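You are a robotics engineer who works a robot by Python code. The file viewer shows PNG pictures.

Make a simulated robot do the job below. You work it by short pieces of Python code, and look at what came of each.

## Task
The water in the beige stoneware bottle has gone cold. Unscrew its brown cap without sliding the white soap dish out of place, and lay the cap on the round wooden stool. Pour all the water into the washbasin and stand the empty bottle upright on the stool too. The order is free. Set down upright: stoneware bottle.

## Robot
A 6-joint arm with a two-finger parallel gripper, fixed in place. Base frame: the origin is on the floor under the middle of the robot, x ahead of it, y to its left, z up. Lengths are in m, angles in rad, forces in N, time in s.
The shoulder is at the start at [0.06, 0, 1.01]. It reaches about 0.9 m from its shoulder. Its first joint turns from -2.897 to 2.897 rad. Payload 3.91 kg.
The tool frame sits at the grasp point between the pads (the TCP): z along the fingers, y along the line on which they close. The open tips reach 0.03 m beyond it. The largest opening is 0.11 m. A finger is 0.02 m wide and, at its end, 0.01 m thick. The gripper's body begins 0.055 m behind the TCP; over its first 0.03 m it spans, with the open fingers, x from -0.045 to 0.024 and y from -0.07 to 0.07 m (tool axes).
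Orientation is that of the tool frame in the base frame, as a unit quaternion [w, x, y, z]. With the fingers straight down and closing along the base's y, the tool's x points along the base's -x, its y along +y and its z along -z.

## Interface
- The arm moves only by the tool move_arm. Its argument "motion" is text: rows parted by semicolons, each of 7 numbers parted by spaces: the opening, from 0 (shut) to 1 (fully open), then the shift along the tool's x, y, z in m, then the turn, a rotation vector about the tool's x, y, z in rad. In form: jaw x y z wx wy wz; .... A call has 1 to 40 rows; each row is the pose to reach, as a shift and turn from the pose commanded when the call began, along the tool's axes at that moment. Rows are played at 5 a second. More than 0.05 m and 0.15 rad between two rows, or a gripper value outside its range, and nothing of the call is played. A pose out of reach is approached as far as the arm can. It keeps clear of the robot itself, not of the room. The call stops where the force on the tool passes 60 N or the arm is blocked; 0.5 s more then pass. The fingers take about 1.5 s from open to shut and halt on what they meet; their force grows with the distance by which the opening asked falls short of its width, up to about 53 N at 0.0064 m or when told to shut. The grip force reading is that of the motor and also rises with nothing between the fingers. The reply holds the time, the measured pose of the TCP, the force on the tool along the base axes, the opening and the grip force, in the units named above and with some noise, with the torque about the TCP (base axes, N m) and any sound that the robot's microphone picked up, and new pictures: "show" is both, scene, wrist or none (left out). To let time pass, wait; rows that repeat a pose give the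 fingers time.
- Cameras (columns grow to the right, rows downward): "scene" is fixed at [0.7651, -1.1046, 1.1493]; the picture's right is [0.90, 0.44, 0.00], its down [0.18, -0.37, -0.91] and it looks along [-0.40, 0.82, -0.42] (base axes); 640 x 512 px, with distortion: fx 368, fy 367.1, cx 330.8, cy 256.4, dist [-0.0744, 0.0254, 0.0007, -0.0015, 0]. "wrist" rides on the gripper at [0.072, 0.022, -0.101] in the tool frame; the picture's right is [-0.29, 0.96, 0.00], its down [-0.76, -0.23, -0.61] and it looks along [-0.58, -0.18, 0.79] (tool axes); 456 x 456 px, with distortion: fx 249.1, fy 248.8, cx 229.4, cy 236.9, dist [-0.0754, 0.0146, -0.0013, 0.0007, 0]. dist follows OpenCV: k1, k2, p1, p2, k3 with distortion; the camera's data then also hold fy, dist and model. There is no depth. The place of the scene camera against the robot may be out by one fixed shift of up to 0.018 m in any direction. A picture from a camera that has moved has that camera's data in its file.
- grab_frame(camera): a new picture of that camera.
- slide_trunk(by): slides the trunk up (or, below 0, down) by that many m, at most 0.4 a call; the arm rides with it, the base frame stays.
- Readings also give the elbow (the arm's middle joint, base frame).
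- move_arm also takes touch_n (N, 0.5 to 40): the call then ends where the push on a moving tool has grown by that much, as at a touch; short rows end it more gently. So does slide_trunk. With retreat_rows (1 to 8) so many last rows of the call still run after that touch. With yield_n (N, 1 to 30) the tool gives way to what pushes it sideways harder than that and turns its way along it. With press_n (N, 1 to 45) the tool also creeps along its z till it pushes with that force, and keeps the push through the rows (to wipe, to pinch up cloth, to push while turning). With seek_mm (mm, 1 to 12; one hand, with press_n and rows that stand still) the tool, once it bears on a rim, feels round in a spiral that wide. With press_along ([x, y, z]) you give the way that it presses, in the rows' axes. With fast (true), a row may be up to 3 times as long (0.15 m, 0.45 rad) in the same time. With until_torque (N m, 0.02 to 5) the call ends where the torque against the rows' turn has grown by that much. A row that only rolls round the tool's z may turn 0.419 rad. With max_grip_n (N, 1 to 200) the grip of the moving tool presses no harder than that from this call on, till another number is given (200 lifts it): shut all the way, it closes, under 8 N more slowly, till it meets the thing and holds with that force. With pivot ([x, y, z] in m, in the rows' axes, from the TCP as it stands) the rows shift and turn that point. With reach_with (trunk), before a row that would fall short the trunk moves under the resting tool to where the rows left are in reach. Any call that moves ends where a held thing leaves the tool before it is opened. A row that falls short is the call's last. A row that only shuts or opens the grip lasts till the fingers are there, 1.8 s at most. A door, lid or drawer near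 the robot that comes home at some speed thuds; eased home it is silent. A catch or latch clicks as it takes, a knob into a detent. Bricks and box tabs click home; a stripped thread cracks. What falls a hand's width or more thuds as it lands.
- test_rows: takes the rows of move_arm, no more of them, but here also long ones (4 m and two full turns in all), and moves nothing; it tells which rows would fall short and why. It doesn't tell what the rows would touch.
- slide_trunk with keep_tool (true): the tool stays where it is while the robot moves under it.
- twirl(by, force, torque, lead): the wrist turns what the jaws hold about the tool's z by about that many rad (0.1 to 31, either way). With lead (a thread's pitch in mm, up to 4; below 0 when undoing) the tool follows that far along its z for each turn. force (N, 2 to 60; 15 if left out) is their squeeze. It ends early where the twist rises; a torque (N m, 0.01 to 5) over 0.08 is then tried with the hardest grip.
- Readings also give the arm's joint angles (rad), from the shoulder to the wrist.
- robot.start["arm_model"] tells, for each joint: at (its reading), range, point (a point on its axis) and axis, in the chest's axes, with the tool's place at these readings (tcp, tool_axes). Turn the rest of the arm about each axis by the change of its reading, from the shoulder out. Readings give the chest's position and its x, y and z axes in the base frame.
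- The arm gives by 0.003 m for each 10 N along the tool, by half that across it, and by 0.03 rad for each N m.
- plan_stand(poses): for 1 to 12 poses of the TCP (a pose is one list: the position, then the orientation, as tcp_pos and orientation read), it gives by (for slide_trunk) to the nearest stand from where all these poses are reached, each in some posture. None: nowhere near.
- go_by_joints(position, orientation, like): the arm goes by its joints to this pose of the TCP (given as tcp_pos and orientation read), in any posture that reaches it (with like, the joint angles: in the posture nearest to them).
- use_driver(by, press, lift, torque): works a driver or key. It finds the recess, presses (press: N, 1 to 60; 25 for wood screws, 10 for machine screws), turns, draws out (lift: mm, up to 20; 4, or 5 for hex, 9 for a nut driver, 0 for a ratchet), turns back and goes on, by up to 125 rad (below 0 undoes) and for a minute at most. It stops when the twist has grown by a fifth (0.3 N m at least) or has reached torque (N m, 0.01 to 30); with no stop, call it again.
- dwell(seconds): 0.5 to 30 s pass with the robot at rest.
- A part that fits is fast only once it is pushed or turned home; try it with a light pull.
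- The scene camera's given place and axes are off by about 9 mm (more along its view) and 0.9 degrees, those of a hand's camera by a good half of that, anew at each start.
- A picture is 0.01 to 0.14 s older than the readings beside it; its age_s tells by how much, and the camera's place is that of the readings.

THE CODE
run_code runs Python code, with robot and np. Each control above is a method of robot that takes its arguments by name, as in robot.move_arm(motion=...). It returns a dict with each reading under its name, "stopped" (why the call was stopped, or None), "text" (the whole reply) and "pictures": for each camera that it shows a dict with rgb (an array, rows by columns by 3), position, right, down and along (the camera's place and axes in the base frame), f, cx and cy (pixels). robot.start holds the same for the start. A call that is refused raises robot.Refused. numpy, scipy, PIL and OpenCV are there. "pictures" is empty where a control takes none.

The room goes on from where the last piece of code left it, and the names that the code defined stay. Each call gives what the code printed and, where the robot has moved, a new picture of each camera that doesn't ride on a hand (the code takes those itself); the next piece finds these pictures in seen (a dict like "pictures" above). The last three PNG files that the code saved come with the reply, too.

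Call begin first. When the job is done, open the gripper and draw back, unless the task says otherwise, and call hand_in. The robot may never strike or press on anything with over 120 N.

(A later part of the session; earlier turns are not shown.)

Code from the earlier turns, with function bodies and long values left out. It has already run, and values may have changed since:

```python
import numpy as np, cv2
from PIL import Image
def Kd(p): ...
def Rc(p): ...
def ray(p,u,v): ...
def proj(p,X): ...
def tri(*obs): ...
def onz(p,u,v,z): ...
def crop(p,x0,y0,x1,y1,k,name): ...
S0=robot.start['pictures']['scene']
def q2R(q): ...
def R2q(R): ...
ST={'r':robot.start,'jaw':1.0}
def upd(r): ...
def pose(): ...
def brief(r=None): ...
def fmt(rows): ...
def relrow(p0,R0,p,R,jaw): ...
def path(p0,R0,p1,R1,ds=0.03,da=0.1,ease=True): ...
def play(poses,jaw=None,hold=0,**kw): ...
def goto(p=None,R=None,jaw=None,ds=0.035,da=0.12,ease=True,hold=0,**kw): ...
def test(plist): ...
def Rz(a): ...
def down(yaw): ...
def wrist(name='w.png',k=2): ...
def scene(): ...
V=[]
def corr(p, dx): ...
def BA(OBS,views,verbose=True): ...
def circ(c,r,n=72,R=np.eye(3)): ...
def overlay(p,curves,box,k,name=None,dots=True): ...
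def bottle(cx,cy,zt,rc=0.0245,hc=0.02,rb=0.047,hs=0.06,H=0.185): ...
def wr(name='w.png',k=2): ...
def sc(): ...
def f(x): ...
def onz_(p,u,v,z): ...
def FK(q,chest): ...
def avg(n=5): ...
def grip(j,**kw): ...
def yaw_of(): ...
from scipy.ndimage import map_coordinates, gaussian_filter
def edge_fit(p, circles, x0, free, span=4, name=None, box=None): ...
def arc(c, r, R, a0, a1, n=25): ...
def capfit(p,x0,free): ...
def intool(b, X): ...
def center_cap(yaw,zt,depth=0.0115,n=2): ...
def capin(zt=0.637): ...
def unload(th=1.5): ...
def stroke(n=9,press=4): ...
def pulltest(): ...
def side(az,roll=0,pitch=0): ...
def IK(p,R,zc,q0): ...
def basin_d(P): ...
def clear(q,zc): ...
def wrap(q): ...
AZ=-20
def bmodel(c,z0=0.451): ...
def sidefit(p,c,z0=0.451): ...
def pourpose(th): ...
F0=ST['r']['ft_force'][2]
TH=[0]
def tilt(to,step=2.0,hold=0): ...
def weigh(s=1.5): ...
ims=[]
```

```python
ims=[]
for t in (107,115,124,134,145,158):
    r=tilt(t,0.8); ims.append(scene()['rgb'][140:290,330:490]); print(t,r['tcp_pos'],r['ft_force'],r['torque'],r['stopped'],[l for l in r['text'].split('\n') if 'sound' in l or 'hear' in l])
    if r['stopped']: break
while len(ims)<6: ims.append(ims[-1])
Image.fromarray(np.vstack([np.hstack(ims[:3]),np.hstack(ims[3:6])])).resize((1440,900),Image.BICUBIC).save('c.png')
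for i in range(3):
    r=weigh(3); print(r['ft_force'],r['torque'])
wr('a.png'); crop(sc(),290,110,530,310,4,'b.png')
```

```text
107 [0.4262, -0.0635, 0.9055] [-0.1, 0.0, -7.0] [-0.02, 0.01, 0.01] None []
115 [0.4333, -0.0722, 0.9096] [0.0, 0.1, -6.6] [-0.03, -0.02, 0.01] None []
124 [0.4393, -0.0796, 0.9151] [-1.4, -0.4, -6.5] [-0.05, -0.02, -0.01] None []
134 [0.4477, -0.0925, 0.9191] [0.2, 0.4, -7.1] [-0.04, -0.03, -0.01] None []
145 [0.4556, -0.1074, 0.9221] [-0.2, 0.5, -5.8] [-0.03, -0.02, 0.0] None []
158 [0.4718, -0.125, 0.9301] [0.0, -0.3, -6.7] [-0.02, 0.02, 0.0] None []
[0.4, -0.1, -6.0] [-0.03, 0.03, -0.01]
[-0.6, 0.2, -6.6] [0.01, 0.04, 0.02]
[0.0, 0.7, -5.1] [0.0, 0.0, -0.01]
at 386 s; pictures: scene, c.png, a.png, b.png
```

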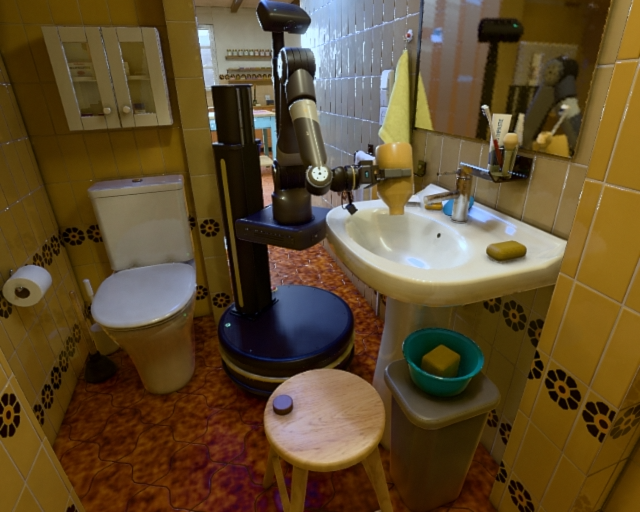

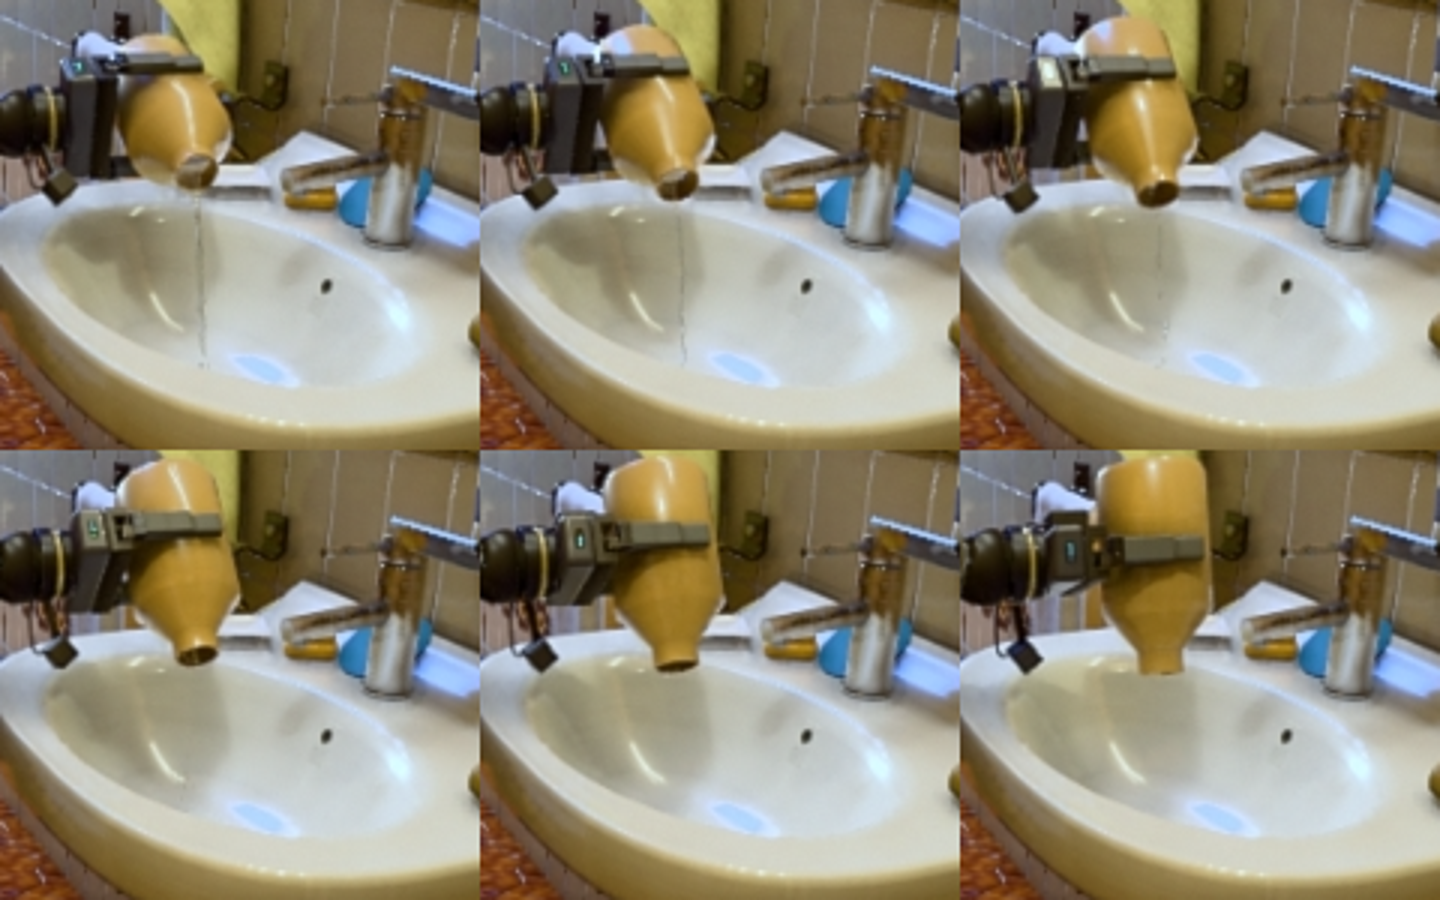

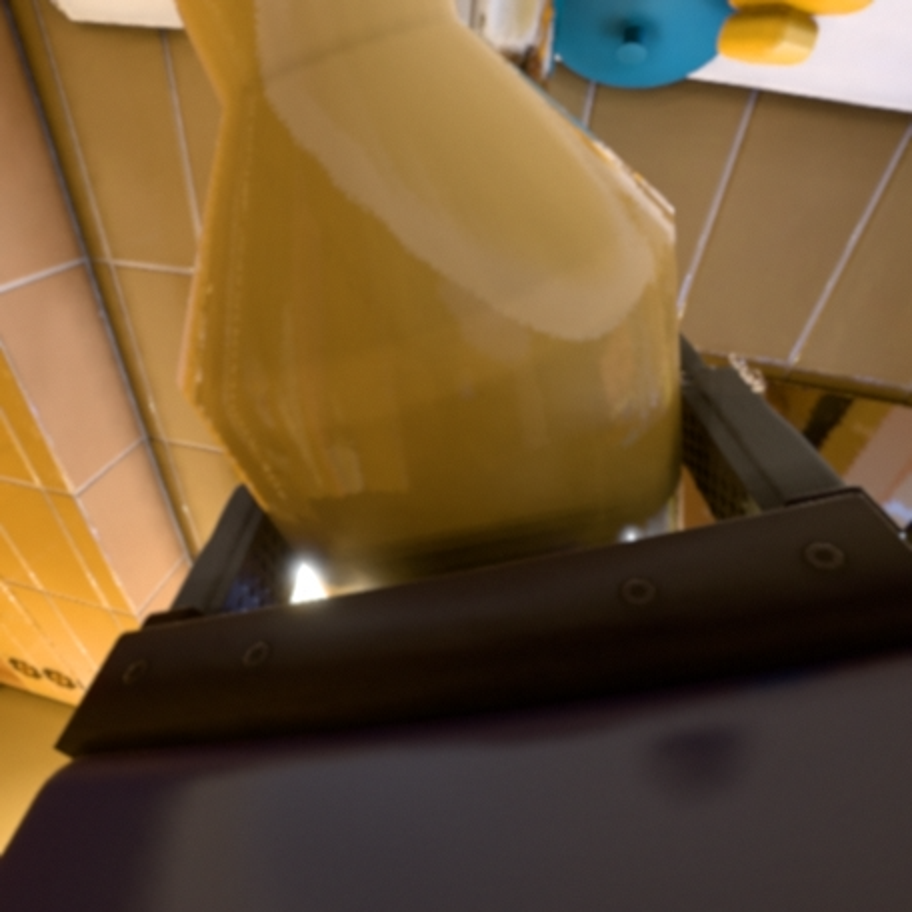

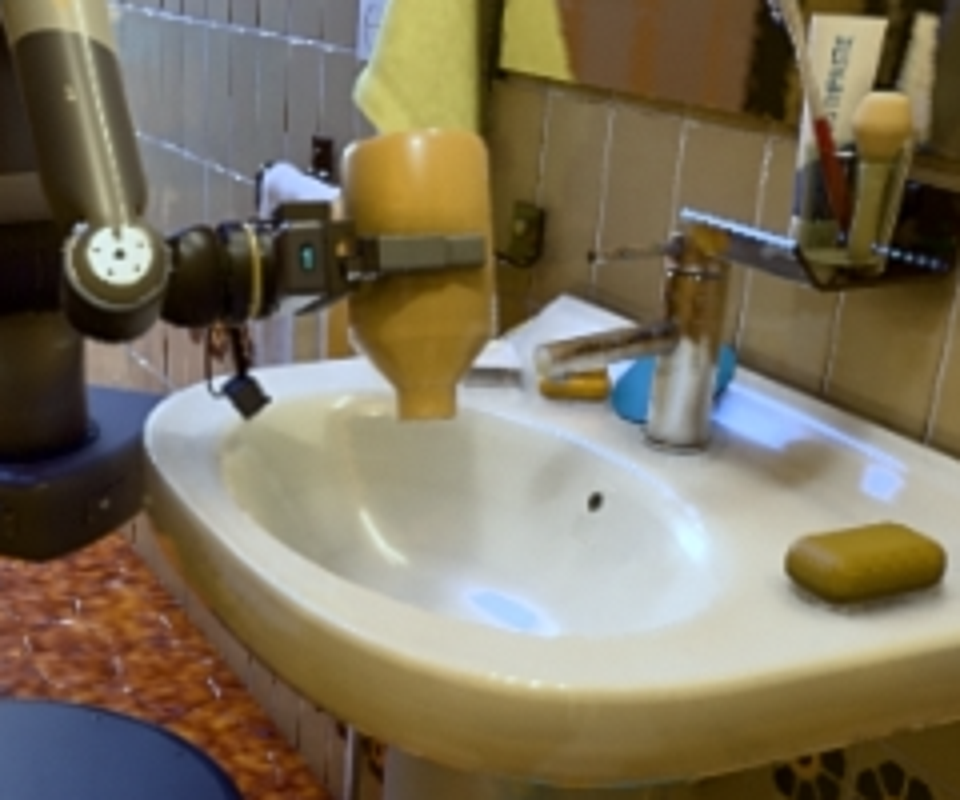

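```python
weigh(3)
r=tilt(80,3.0); r=tilt(0,3.0,hold=2); avg(8); brief()
r=goto([0.43,-0.3,0.93],side(10),ds=0.025,da=0.08)
r=goto([0.42,-0.52,0.93],side(AZ),ds=0.025,da=0.08); brief()
r=goto([0.42,-0.52,0.84],side(AZ),ds=0.02)
r=upd(robot.slide_trunk(by=-0.18)); brief()
r=goto([0.45,-0.518,0.60],side(AZ),ds=0.015)
r=goto([0.468,-0.516,0.555],side(AZ),ds=0.012,hold=2); avg(4); brief()
E6=wr('a.png'); crop(sc(),220,280,400,480,5,'c.png')
p,R=pose();x,e=sidefit(E6,p,z0=p[2]-0.079);print(x,e,intool(E6,[x[0],x[1],p[2]]).round(4))
```

```text
t 404.7 pos [0.424, -0.0612, 0.93] q [-0.2106, 0.6754, 0.215, 0.6732] F [-0.0375, 0.0875, -6.45] T [-0.0087, 0.0188, -0.01] w 0.0977 gf 50.7 
  J [0.742, 0.374, 0.0, 2.185, -1.391, -1.449, -2.574] elbow [0.1379, -0.0678, 1.2288] trunk [-0.321, 0.269] stopped None {}
t 412.0 pos [0.4216, -0.52, 0.9318] q [0.123, 0.697, -0.121, 0.696] F [0.0, -0.2, -6.3] T [0.01, 0.03, 0.0] w 0.0977 gf 51.0 
  J [1.213, 0.77, 0.0, 1.459, -1.089, -1.033, -2.37] elbow [0.139, -0.2187, 1.16] trunk [-0.321, 0.269] stopped None {}
t 416.6 pos [0.4186, -0.52, 0.661] q [0.123, 0.697, -0.12, 0.696] F [-1.2, 0.1, -6.9] T [0.02, 0.04, 0.02] w 0.0977 gf 51.0 
  J [1.218, 0.963, 0.0, 1.463, -1.005, -1.136, -2.56] elbow [0.1597, -0.2652, 0.9342] trunk [-0.141, 0.449] stopped None {}
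t 422.1 pos [0.4687, -0.515, 0.5546] q [0.122, 0.6977, -0.1225, 0.6952] F [-0.075, 0.45, -6.55] T [-0.0125, 0.03, -0.005] w 0.0977 gf 50.5 
  J [1.121, 1.23, 0.0, 1.321, -0.864, -1.159, -2.705] elbow [0.204, -0.3004, 0.8541] trunk [-0.141, 0.449] stopped None {}
[ 0.4728608 -0.5161239  0.0495   ] 0.31037011479808757 [-0.0008 -0.0008  0.0014]
at 422 s; pictures: scene, a.png, c.png
```

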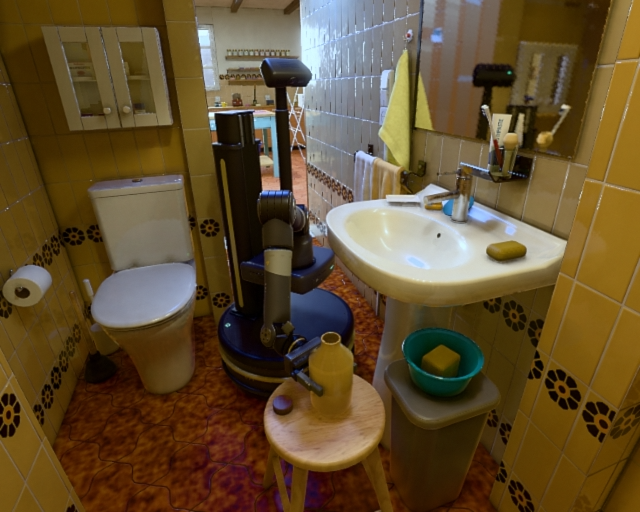

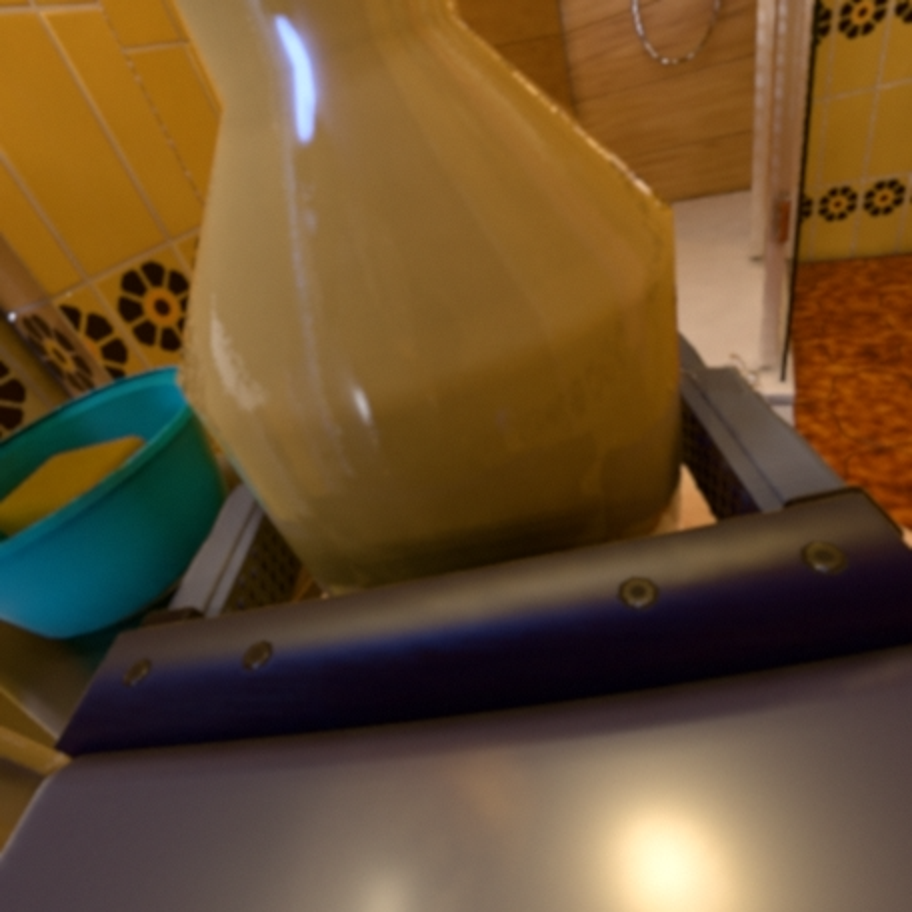

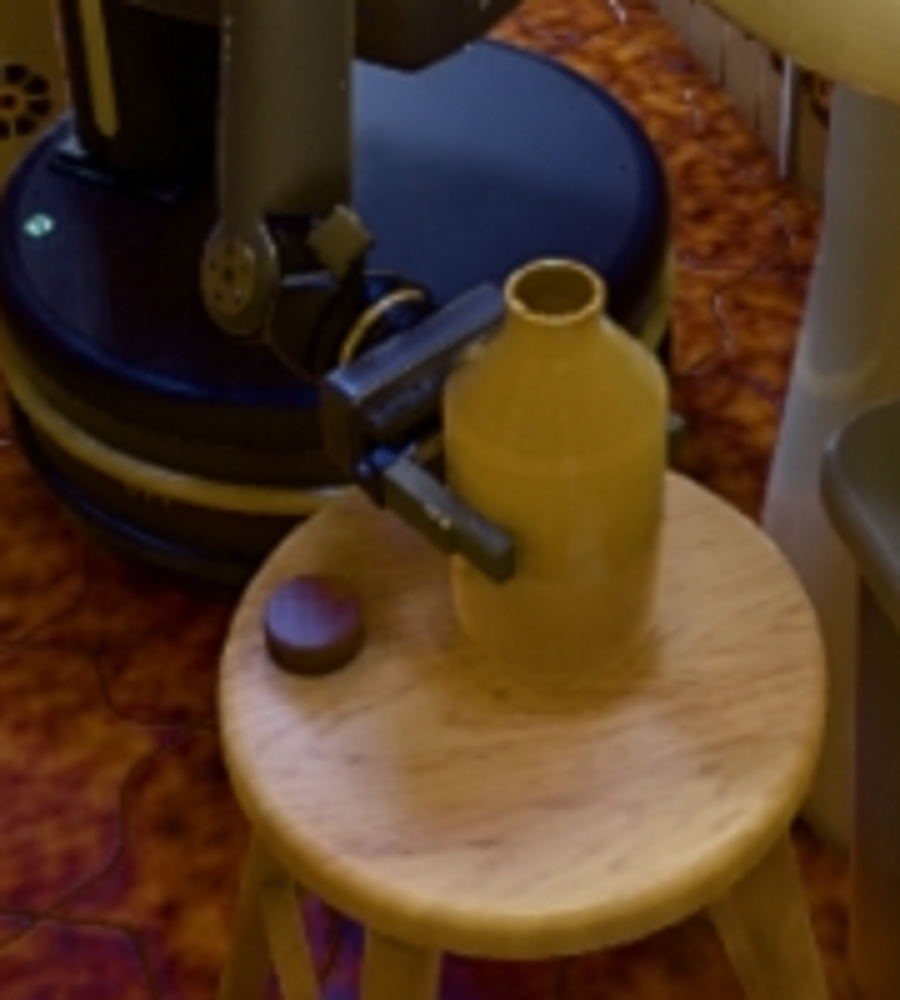

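```python
r=goto([0.468,-0.516,0.52],side(AZ),ds=0.002,ease=False,touch_n=5); print(r['stopped']); avg(3); brief()
for i in range(4):
    if ST['r']['ft_force'][2]>-1.5: break
    upd(robot.move_arm(motion=fmt([[0,-0.0008,0,0,0,0,0]]*2))); avg(2); print(ST['r']['tcp_pos'],ST['r']['ft_force'])
grip(0.93); grip(1.0); avg(3); brief()
E7=wr('a.png');p,R=pose();x,e=sidefit(E7,p);print(x,e,intool(E7,[x[0],x[1],p[2]]).round(4))
```

```text
stopped in row 16: the force on the tool changed by as much as was asked; the commanded pose now lies on the row's line, as far along as the tool got
t 427.4 pos [0.4677, -0.5163, 0.53] q [0.1226, 0.6978, -0.1233, 0.6948] F [0.3, -0.6, -5.1] T [0.03, 0.03, -0.02] w 0.0976 gf 50.9 
  J [1.122, 1.292, 0.0, 1.288, -0.859, -1.176, -2.726] elbow [0.207, -0.3093, 0.8316] trunk [-0.143, 0.447] stopped None {}
[0.4686, -0.5158, 0.5298] [0.15, -0.3, -4.8]
[0.4686, -0.5159, 0.5298] [0.9, -1.3, -0.75]
t 434.7 pos [0.4699, -0.5167, 0.5314] q [0.1224, 0.6978, -0.124, 0.6948] F [0.4, -0.5667, 0.7333] T [-0.0033, 0.0067, 0.0] w 0.1096 gf 0.1 
  J [1.121, 1.29, 0.0, 1.286, -0.857, -1.173, -2.724] elbow [0.2094, -0.3082, 0.8313] trunk [-0.143, 0.447] stopped None {}
[ 0.47242834 -0.51681849  0.0495    ] 0.19957364840720968 [ 0.002  -0.0012  0.0018]
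at 435 s; pictures: scene, a.png
```

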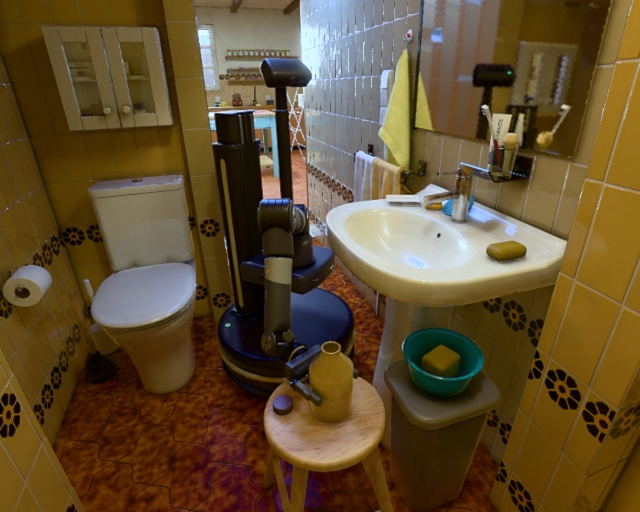

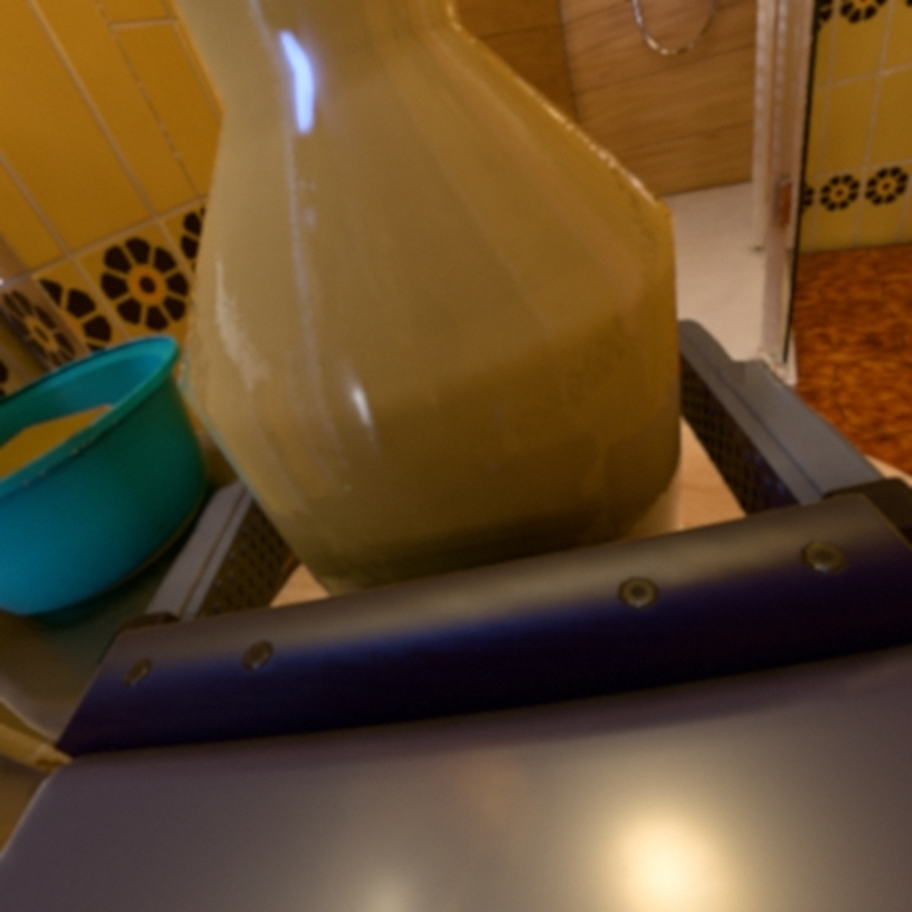

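```python
rows=[[1,min(0.012,0.001*i),0,-0.005*i,0,0,0] for i in range(1,27)]
r=upd(robot.move_arm(motion=fmt(rows),touch_n=3)); print(r['stopped']); avg(2); brief()
if not r['stopped']:
    r=goto([0.33,-0.475,0.66],side(AZ),ds=0.02); E8=wr('a.png')
    r=upd(robot.slide_trunk(by=0.25)); brief()
S9=sc()
a=S0['rgb'].astype(float);b=S9['rgb'].astype(float)
Image.fromarray(np.vstack([S0['rgb'][160:300,320:570],S9['rgb'][160:300,320:570]])).resize((1000,1120),Image.BICUBIC).save('b.png')
d=np.abs(gaussian_filter(a,(1,1,0))-gaussian_filter(b,(1,1,0))).max(2)
Image.fromarray(np.clip(d*4,0,255).astype(np.uint8)).resize((1280,1024)).save('c.png')
```

```text
None
t 441.4 pos [0.3462, -0.4723, 0.541] q [0.124, 0.6959, -0.121, 0.6969] F [0.65, 0.95, 0.35] T [0.03, -0.005, -0.005] w 0.1096 gf 0.1 
  J [1.342, 1.187, 0.0, 1.607, -1.021, -1.386, -2.852] elbow [0.1357, -0.3171, 0.8669] trunk [-0.143, 0.447] stopped None {}
t 447.9 pos [0.3277, -0.4763, 0.9084] q [0.121, 0.696, -0.125, 0.697] F [-0.2, -0.1, -0.4] T [-0.03, 0.01, -0.01] w 0.1096 gf 0.0 
  J [1.386, 0.871, 0.0, 1.71, -1.107, -1.295, -2.641] elbow [0.1062, -0.2558, 1.209] trunk [-0.393, 0.197] stopped None {}
at 448 s; pictures: scene, a.png, b.png, c.png
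```

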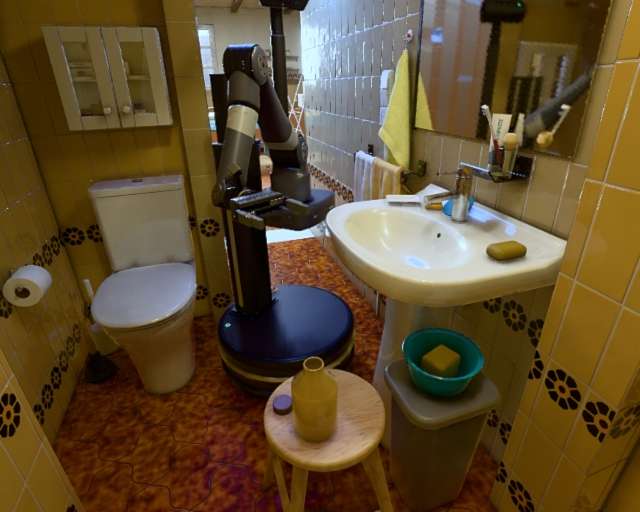

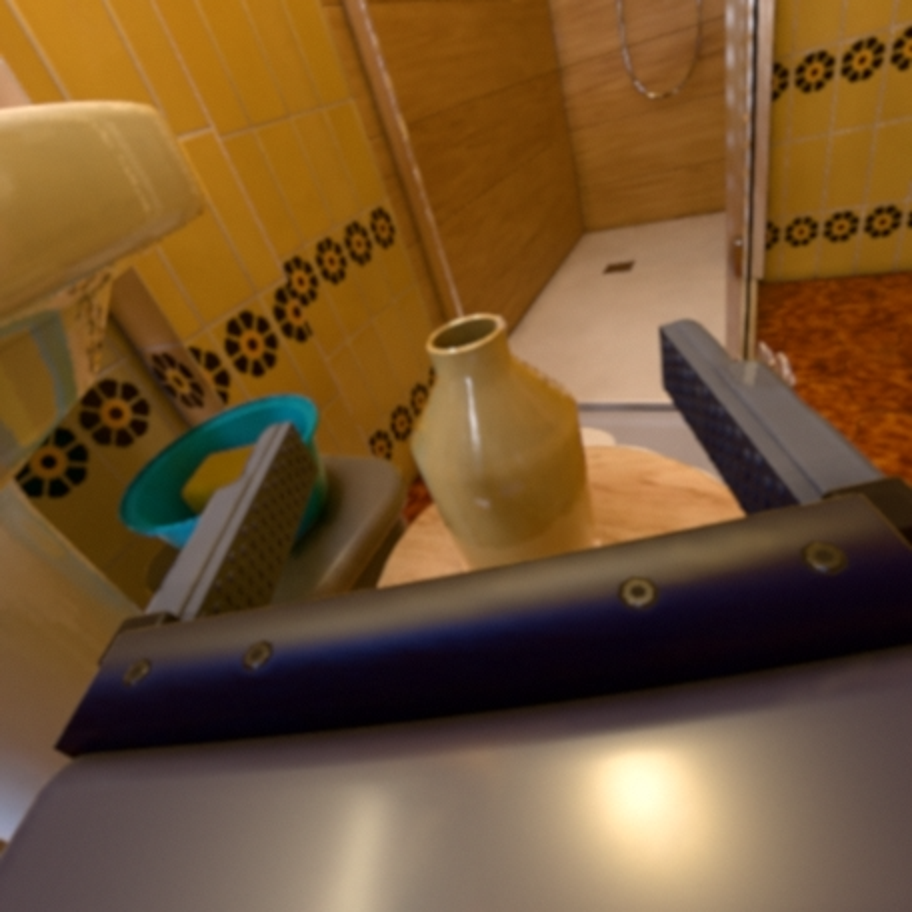

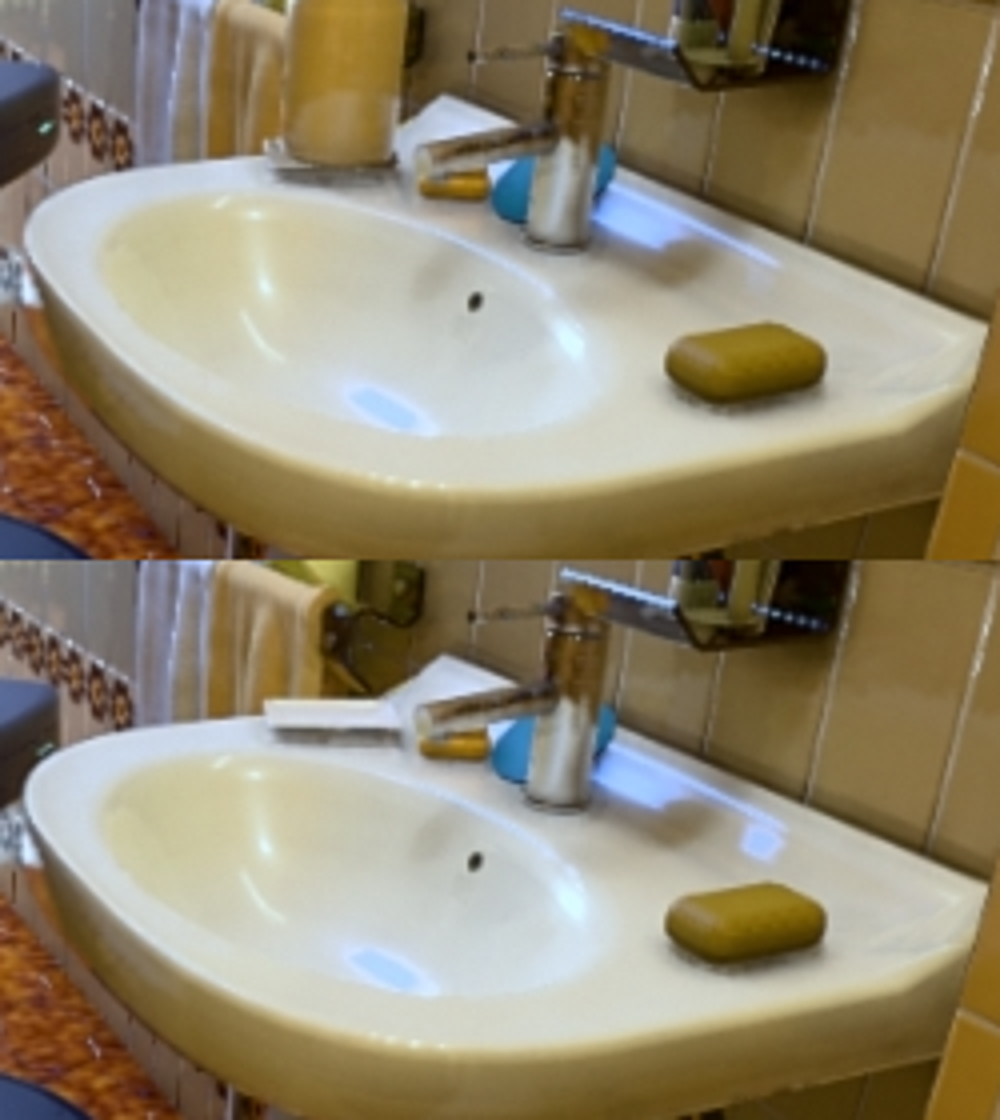

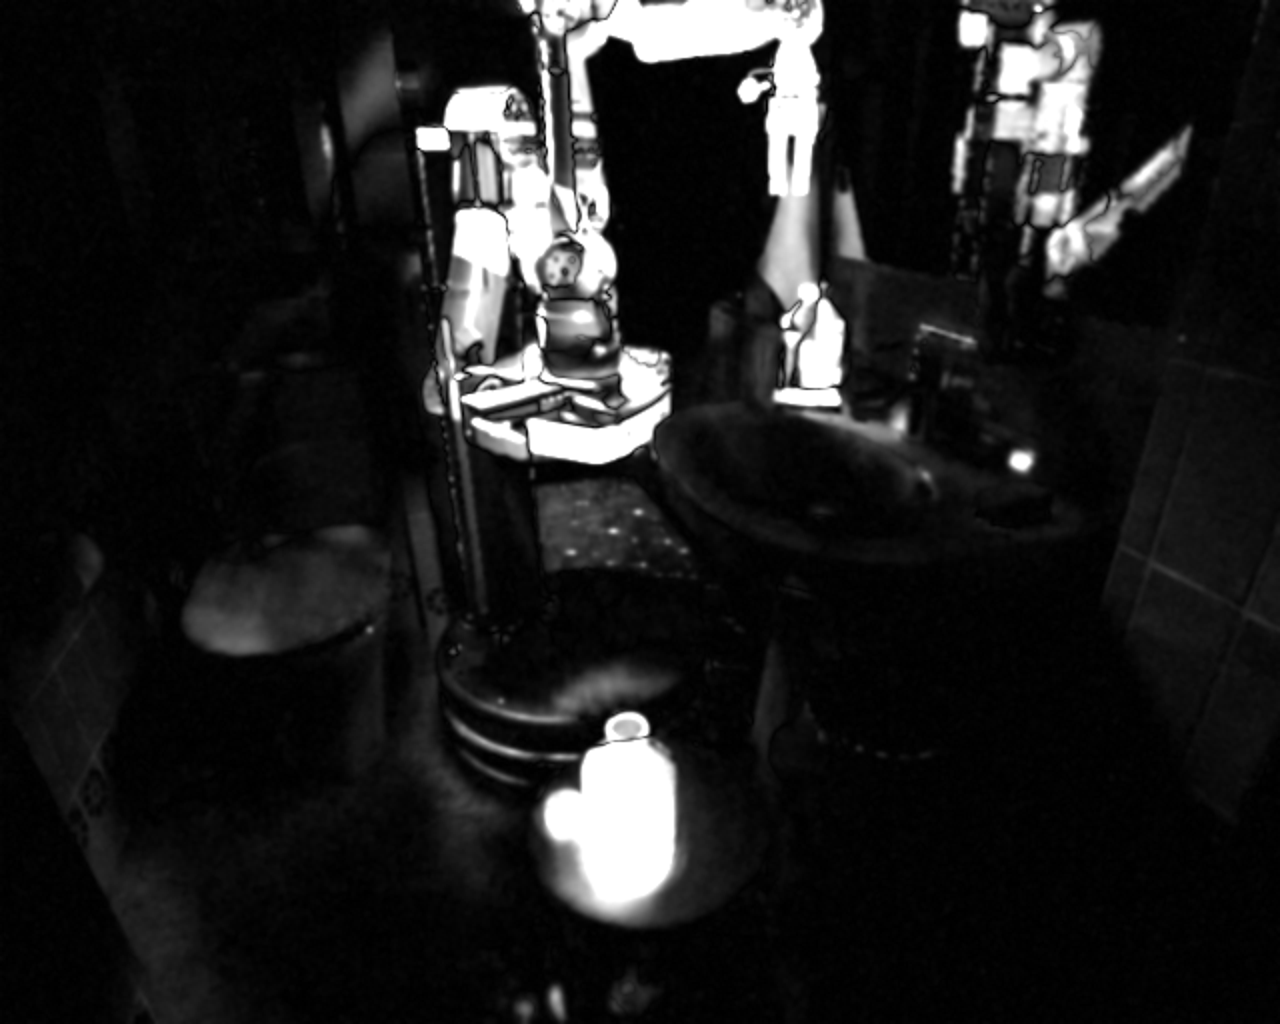

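```python
print('E8 mouth',onz(E8,467/2-.25,333/2-.25,0.635),'scene mouth now',onz(S9,313.5,364,0.635),'before',onz(S9,331,346.5,0.635))
overlay(E8,bmodel([0.472,-0.517]),(100,100,400,350),3,'a.png')
a=sc(); r=robot.dwell(seconds=5); print(r['text']); b=sc()
Image.fromarray(np.hstack([x['rgb'][330:490,250:400] for x in (S9,a,b)])).resize((1350,480),Image.BICUBIC).save('c.png')
```

```text
E8 mouth [ 0.4682 -0.518   0.635 ] scene mouth now [ 0.4668 -0.5932  0.635 ] before [ 0.4744 -0.5276  0.635 ]
time: 452.9
tcp_pos: [0.3277, -0.4763, 0.9089]
orientation: [0.12, 0.696, -0.125, 0.697]
ft_force: [0.6, 0.2, 1.0]
mean force: [0.0, 0.06, -0.06]
torque: [0.0, 0.03, 0.01]
grip_width: 0.1096
gripper_force: 0.1
joint angles: [1.386, 0.869, 0.0, 1.71, -1.107, -1.295, -2.639]
elbow: [0.107, -0.256, 1.2105]
trunk travel left (down, up): [-0.393, 0.197]
chest position: [0.0008, -0.0003, 0.9519]
chest axes: [[1.0, 0.0, 0.0], [0.0, 1.0, 0.0007], [0.0, -0.0007, 1.0]]
at 453 s; pictures: scene, a.png, c.png
```

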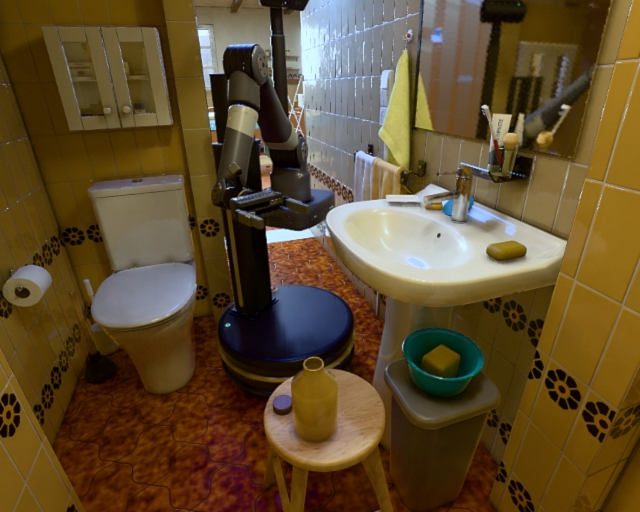

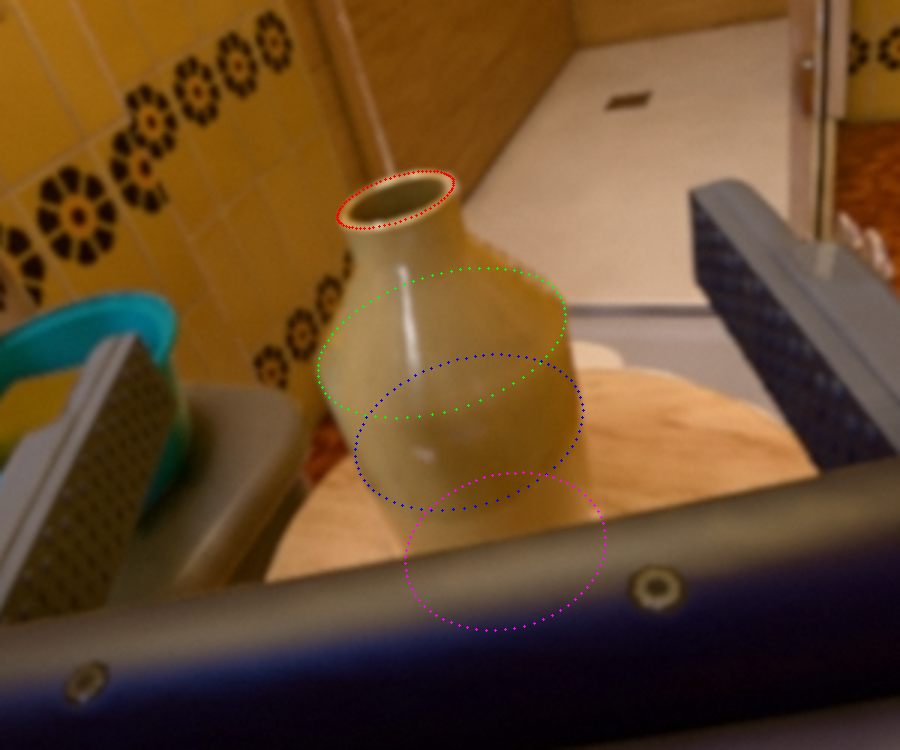

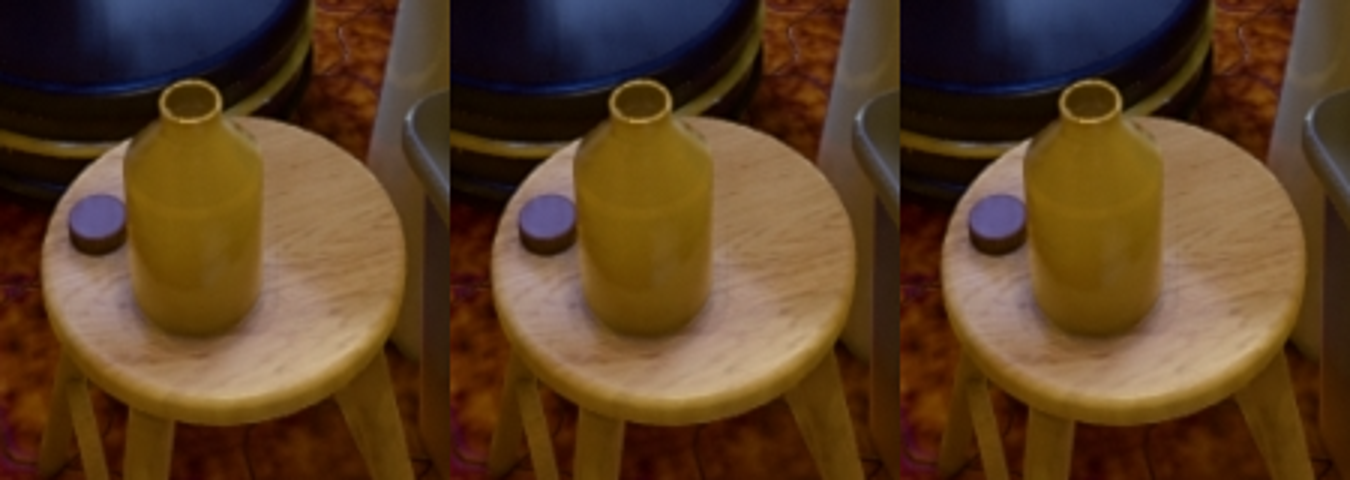

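```python
r=robot.dwell(seconds=25); c=sc()
qd,e=IK(np.array([0.38,-0.53,0.90]),down(10),0.952,[1.0,1.0,0,0.7,0,1.4,-1.2]);print(qd.round(2),e)
r=upd(robot.go_by_joints(position=[0.38,-0.53,0.90],orientation=R2q(down(10)),like=qd.tolist())); brief()
d=sc()
r=goto([0.43,-0.53,0.80],down(-45),hold=2); avg(2); brief()
G1=wr('a.png'); e_=sc()
Image.fromarray(np.hstack([x['rgb'][330:490,250:400] for x in (c,d,e_)])).resize((1350,480),Image.BICUBIC).save('c.png')
```

```text
[ 1.03  0.99  0.    0.7  -0.    1.45 -1.2 ] 1.150642537594324e-13
t 481.8 pos [0.381, -0.5308, 0.8997] q [0.001, -0.085, 0.996, 0.0] F [0.1, -0.1, -0.2] T [-0.01, 0.01, 0.0] w 0.1096 gf 0.1 
  J [1.026, 0.993, 0.0, 0.698, 0.002, 1.449, -1.197] elbow [0.2079, -0.2455, 1.1759] trunk [-0.393, 0.197] stopped None {}
t 486.4 pos [0.4302, -0.528, 0.8006] q [-0.003, 0.38, 0.925, 0.002] F [-0.5, -0.15, 0.0] T [0.01, -0.01, -0.01] w 0.1096 gf 0.0 
  J [0.962, 1.185, 0.0, 0.632, -0.003, 1.328, -0.182] elbow [0.2456, -0.2673, 1.1162] trunk [-0.393, 0.197] stopped None {}
at 486 s; pictures: scene, a.png, c.png
```

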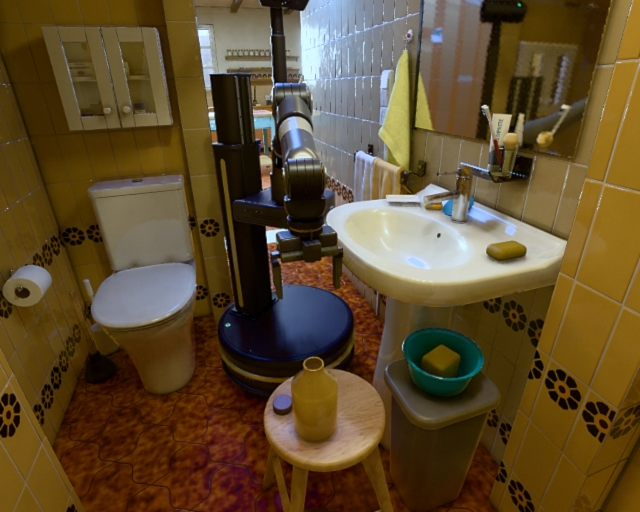

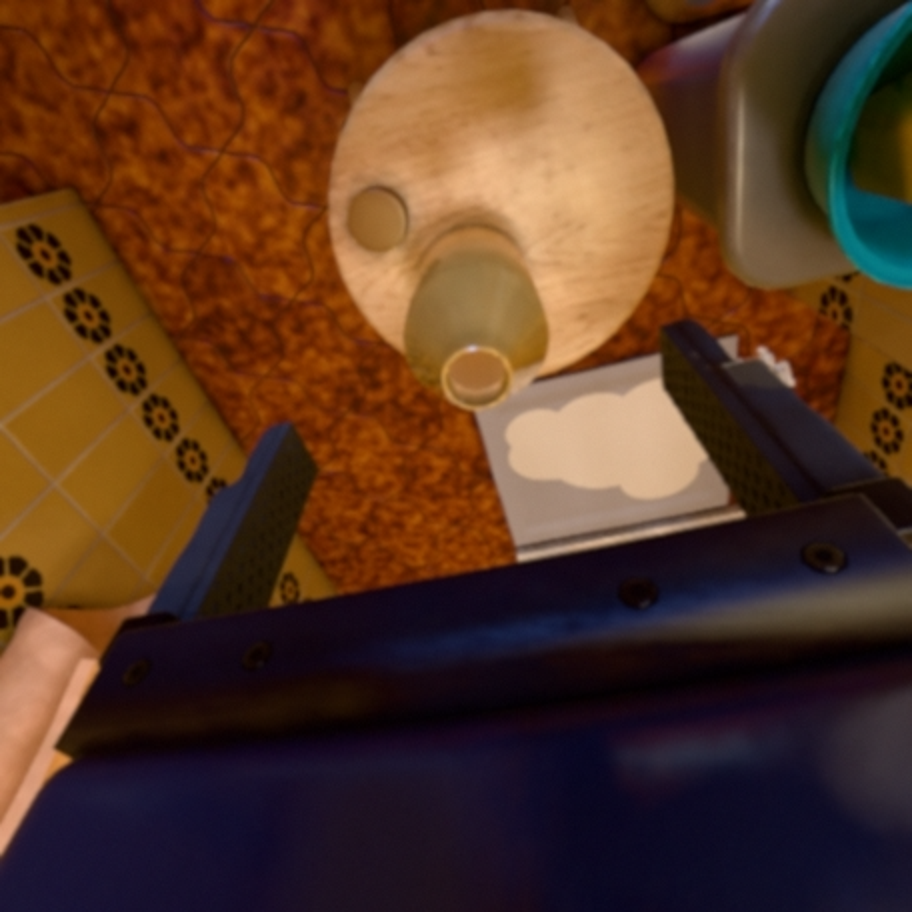

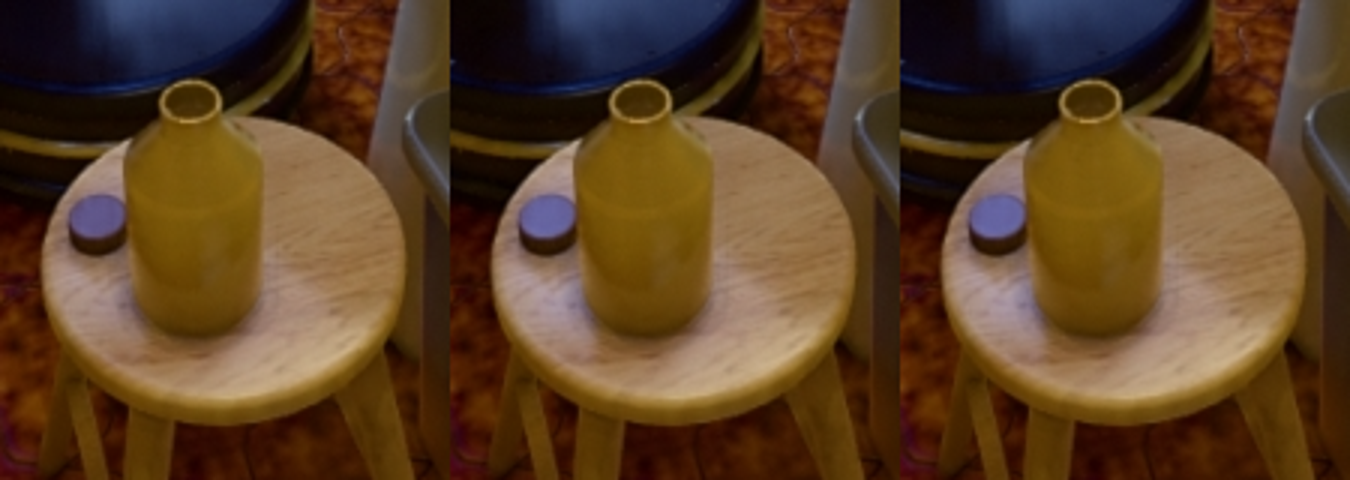

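```python
print('bottle',onz(G1,477/2-.25,377/2-.25,0.635),'cap',onz(G1,378/2-.25,219/2-.25,0.471))
r=goto([0.39,-0.50,0.95],down(-30)); r=goto([0.38,-0.42,1.07],down(-20))
r=goto([0.436,0.131,1.07],down(30),hold=2); brief()
G2=wr(None)
Image.fromarray(np.hstack([V[2]['rgb'][:300],G2['rgb'][:300]])).resize((1824,600),Image.BICUBIC).save('a.png')
r=goto([0.36,-0.08,1.15],down(0),hold=1); brief()
G3=wr('b.png')
```

```text
bottle [ 0.4626 -0.5792  0.635 ] cap [ 0.3678 -0.5657  0.471 ]
t 496.1 pos [0.4351, 0.13, 1.0701] q [-0.001, -0.259, 0.966, 0.001] F [0.5, 0.0, 0.4] T [0.01, 0.02, -0.02] w 0.1096 gf 0.0 
  J [-0.33, 0.251, 0.0, 1.34, 0.003, 1.553, -0.192] elbow [0.1169, 0.0219, 1.3135] trunk [-0.393, 0.197] stopped None {}
t 499.3 pos [0.3597, -0.0777, 1.1484] q [0.002, -0.001, 1.0, -0.001] F [-0.2, 0.7, 0.2] T [0.01, -0.03, -0.05] w 0.1096 gf 0.0 
  J [0.257, 0.01, 0.0, 1.358, 0.0, 1.772, -0.258] elbow [0.0334, 0.0034, 1.3169] trunk [-0.393, 0.197] stopped None {}
at 499 s; pictures: scene, a.png, b.png
```

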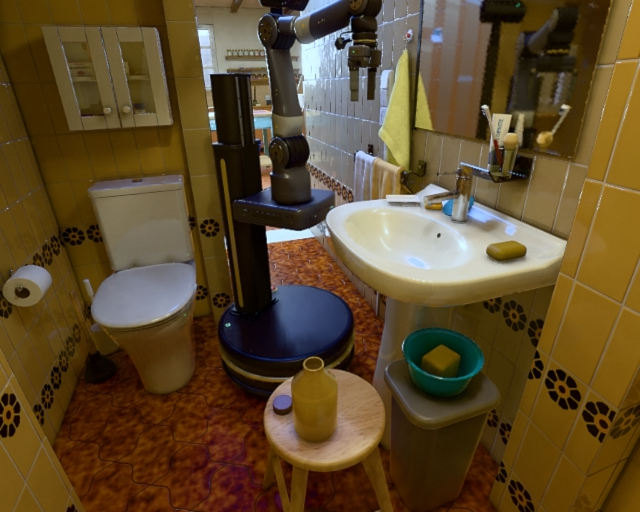

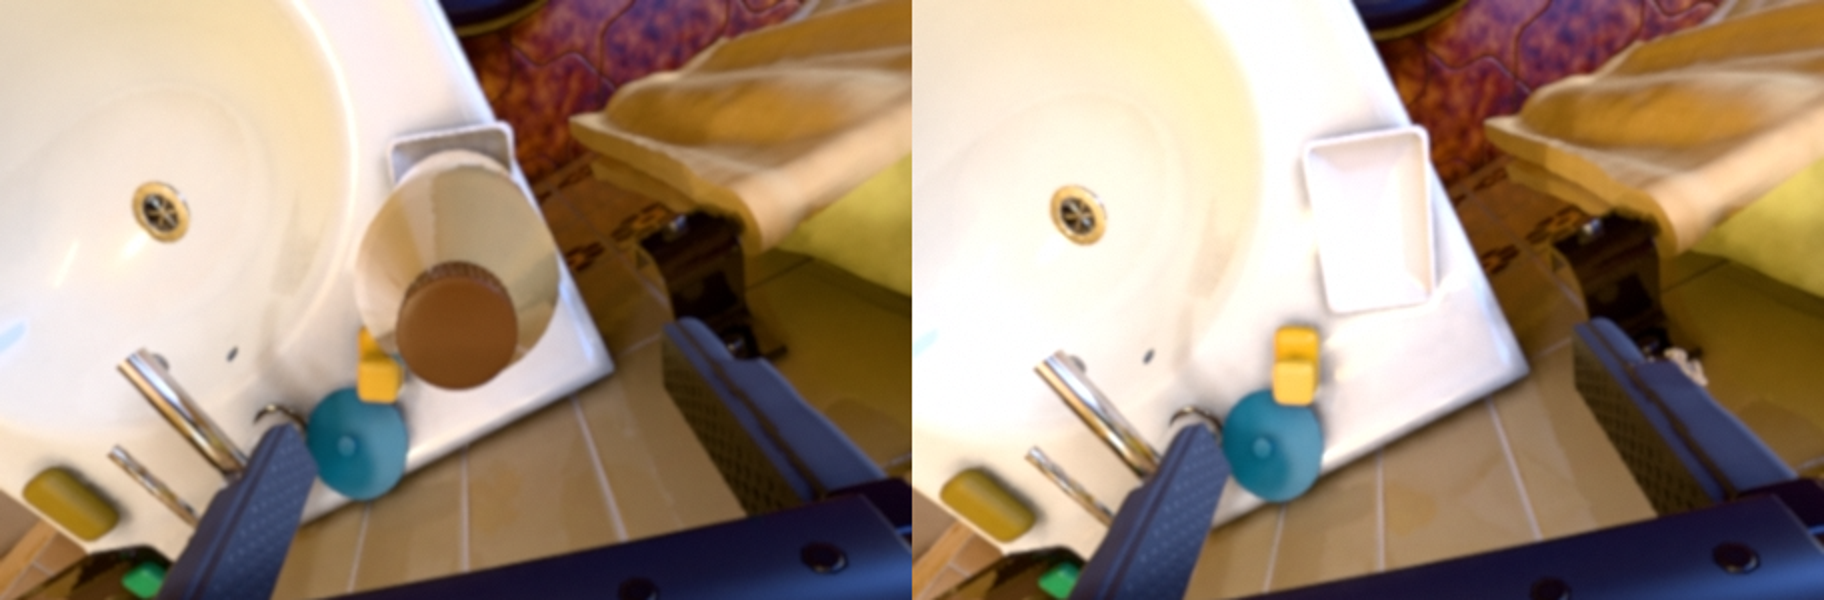

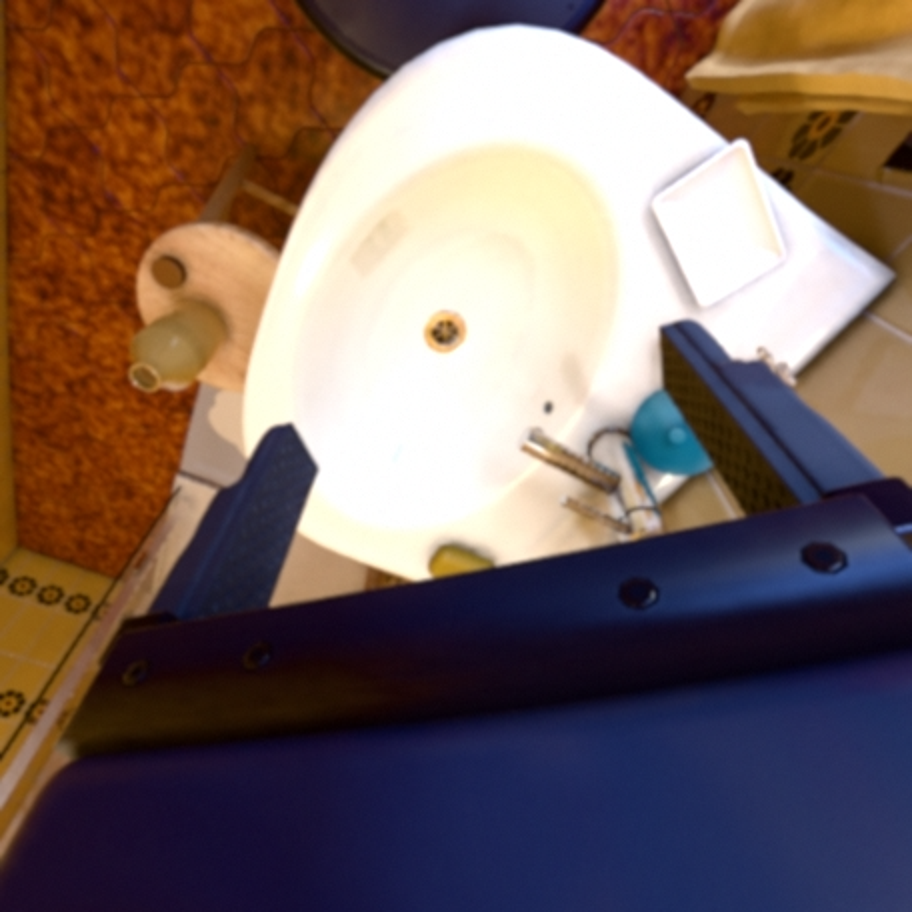

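Request:
hand_in()

```text
Handed in.
```

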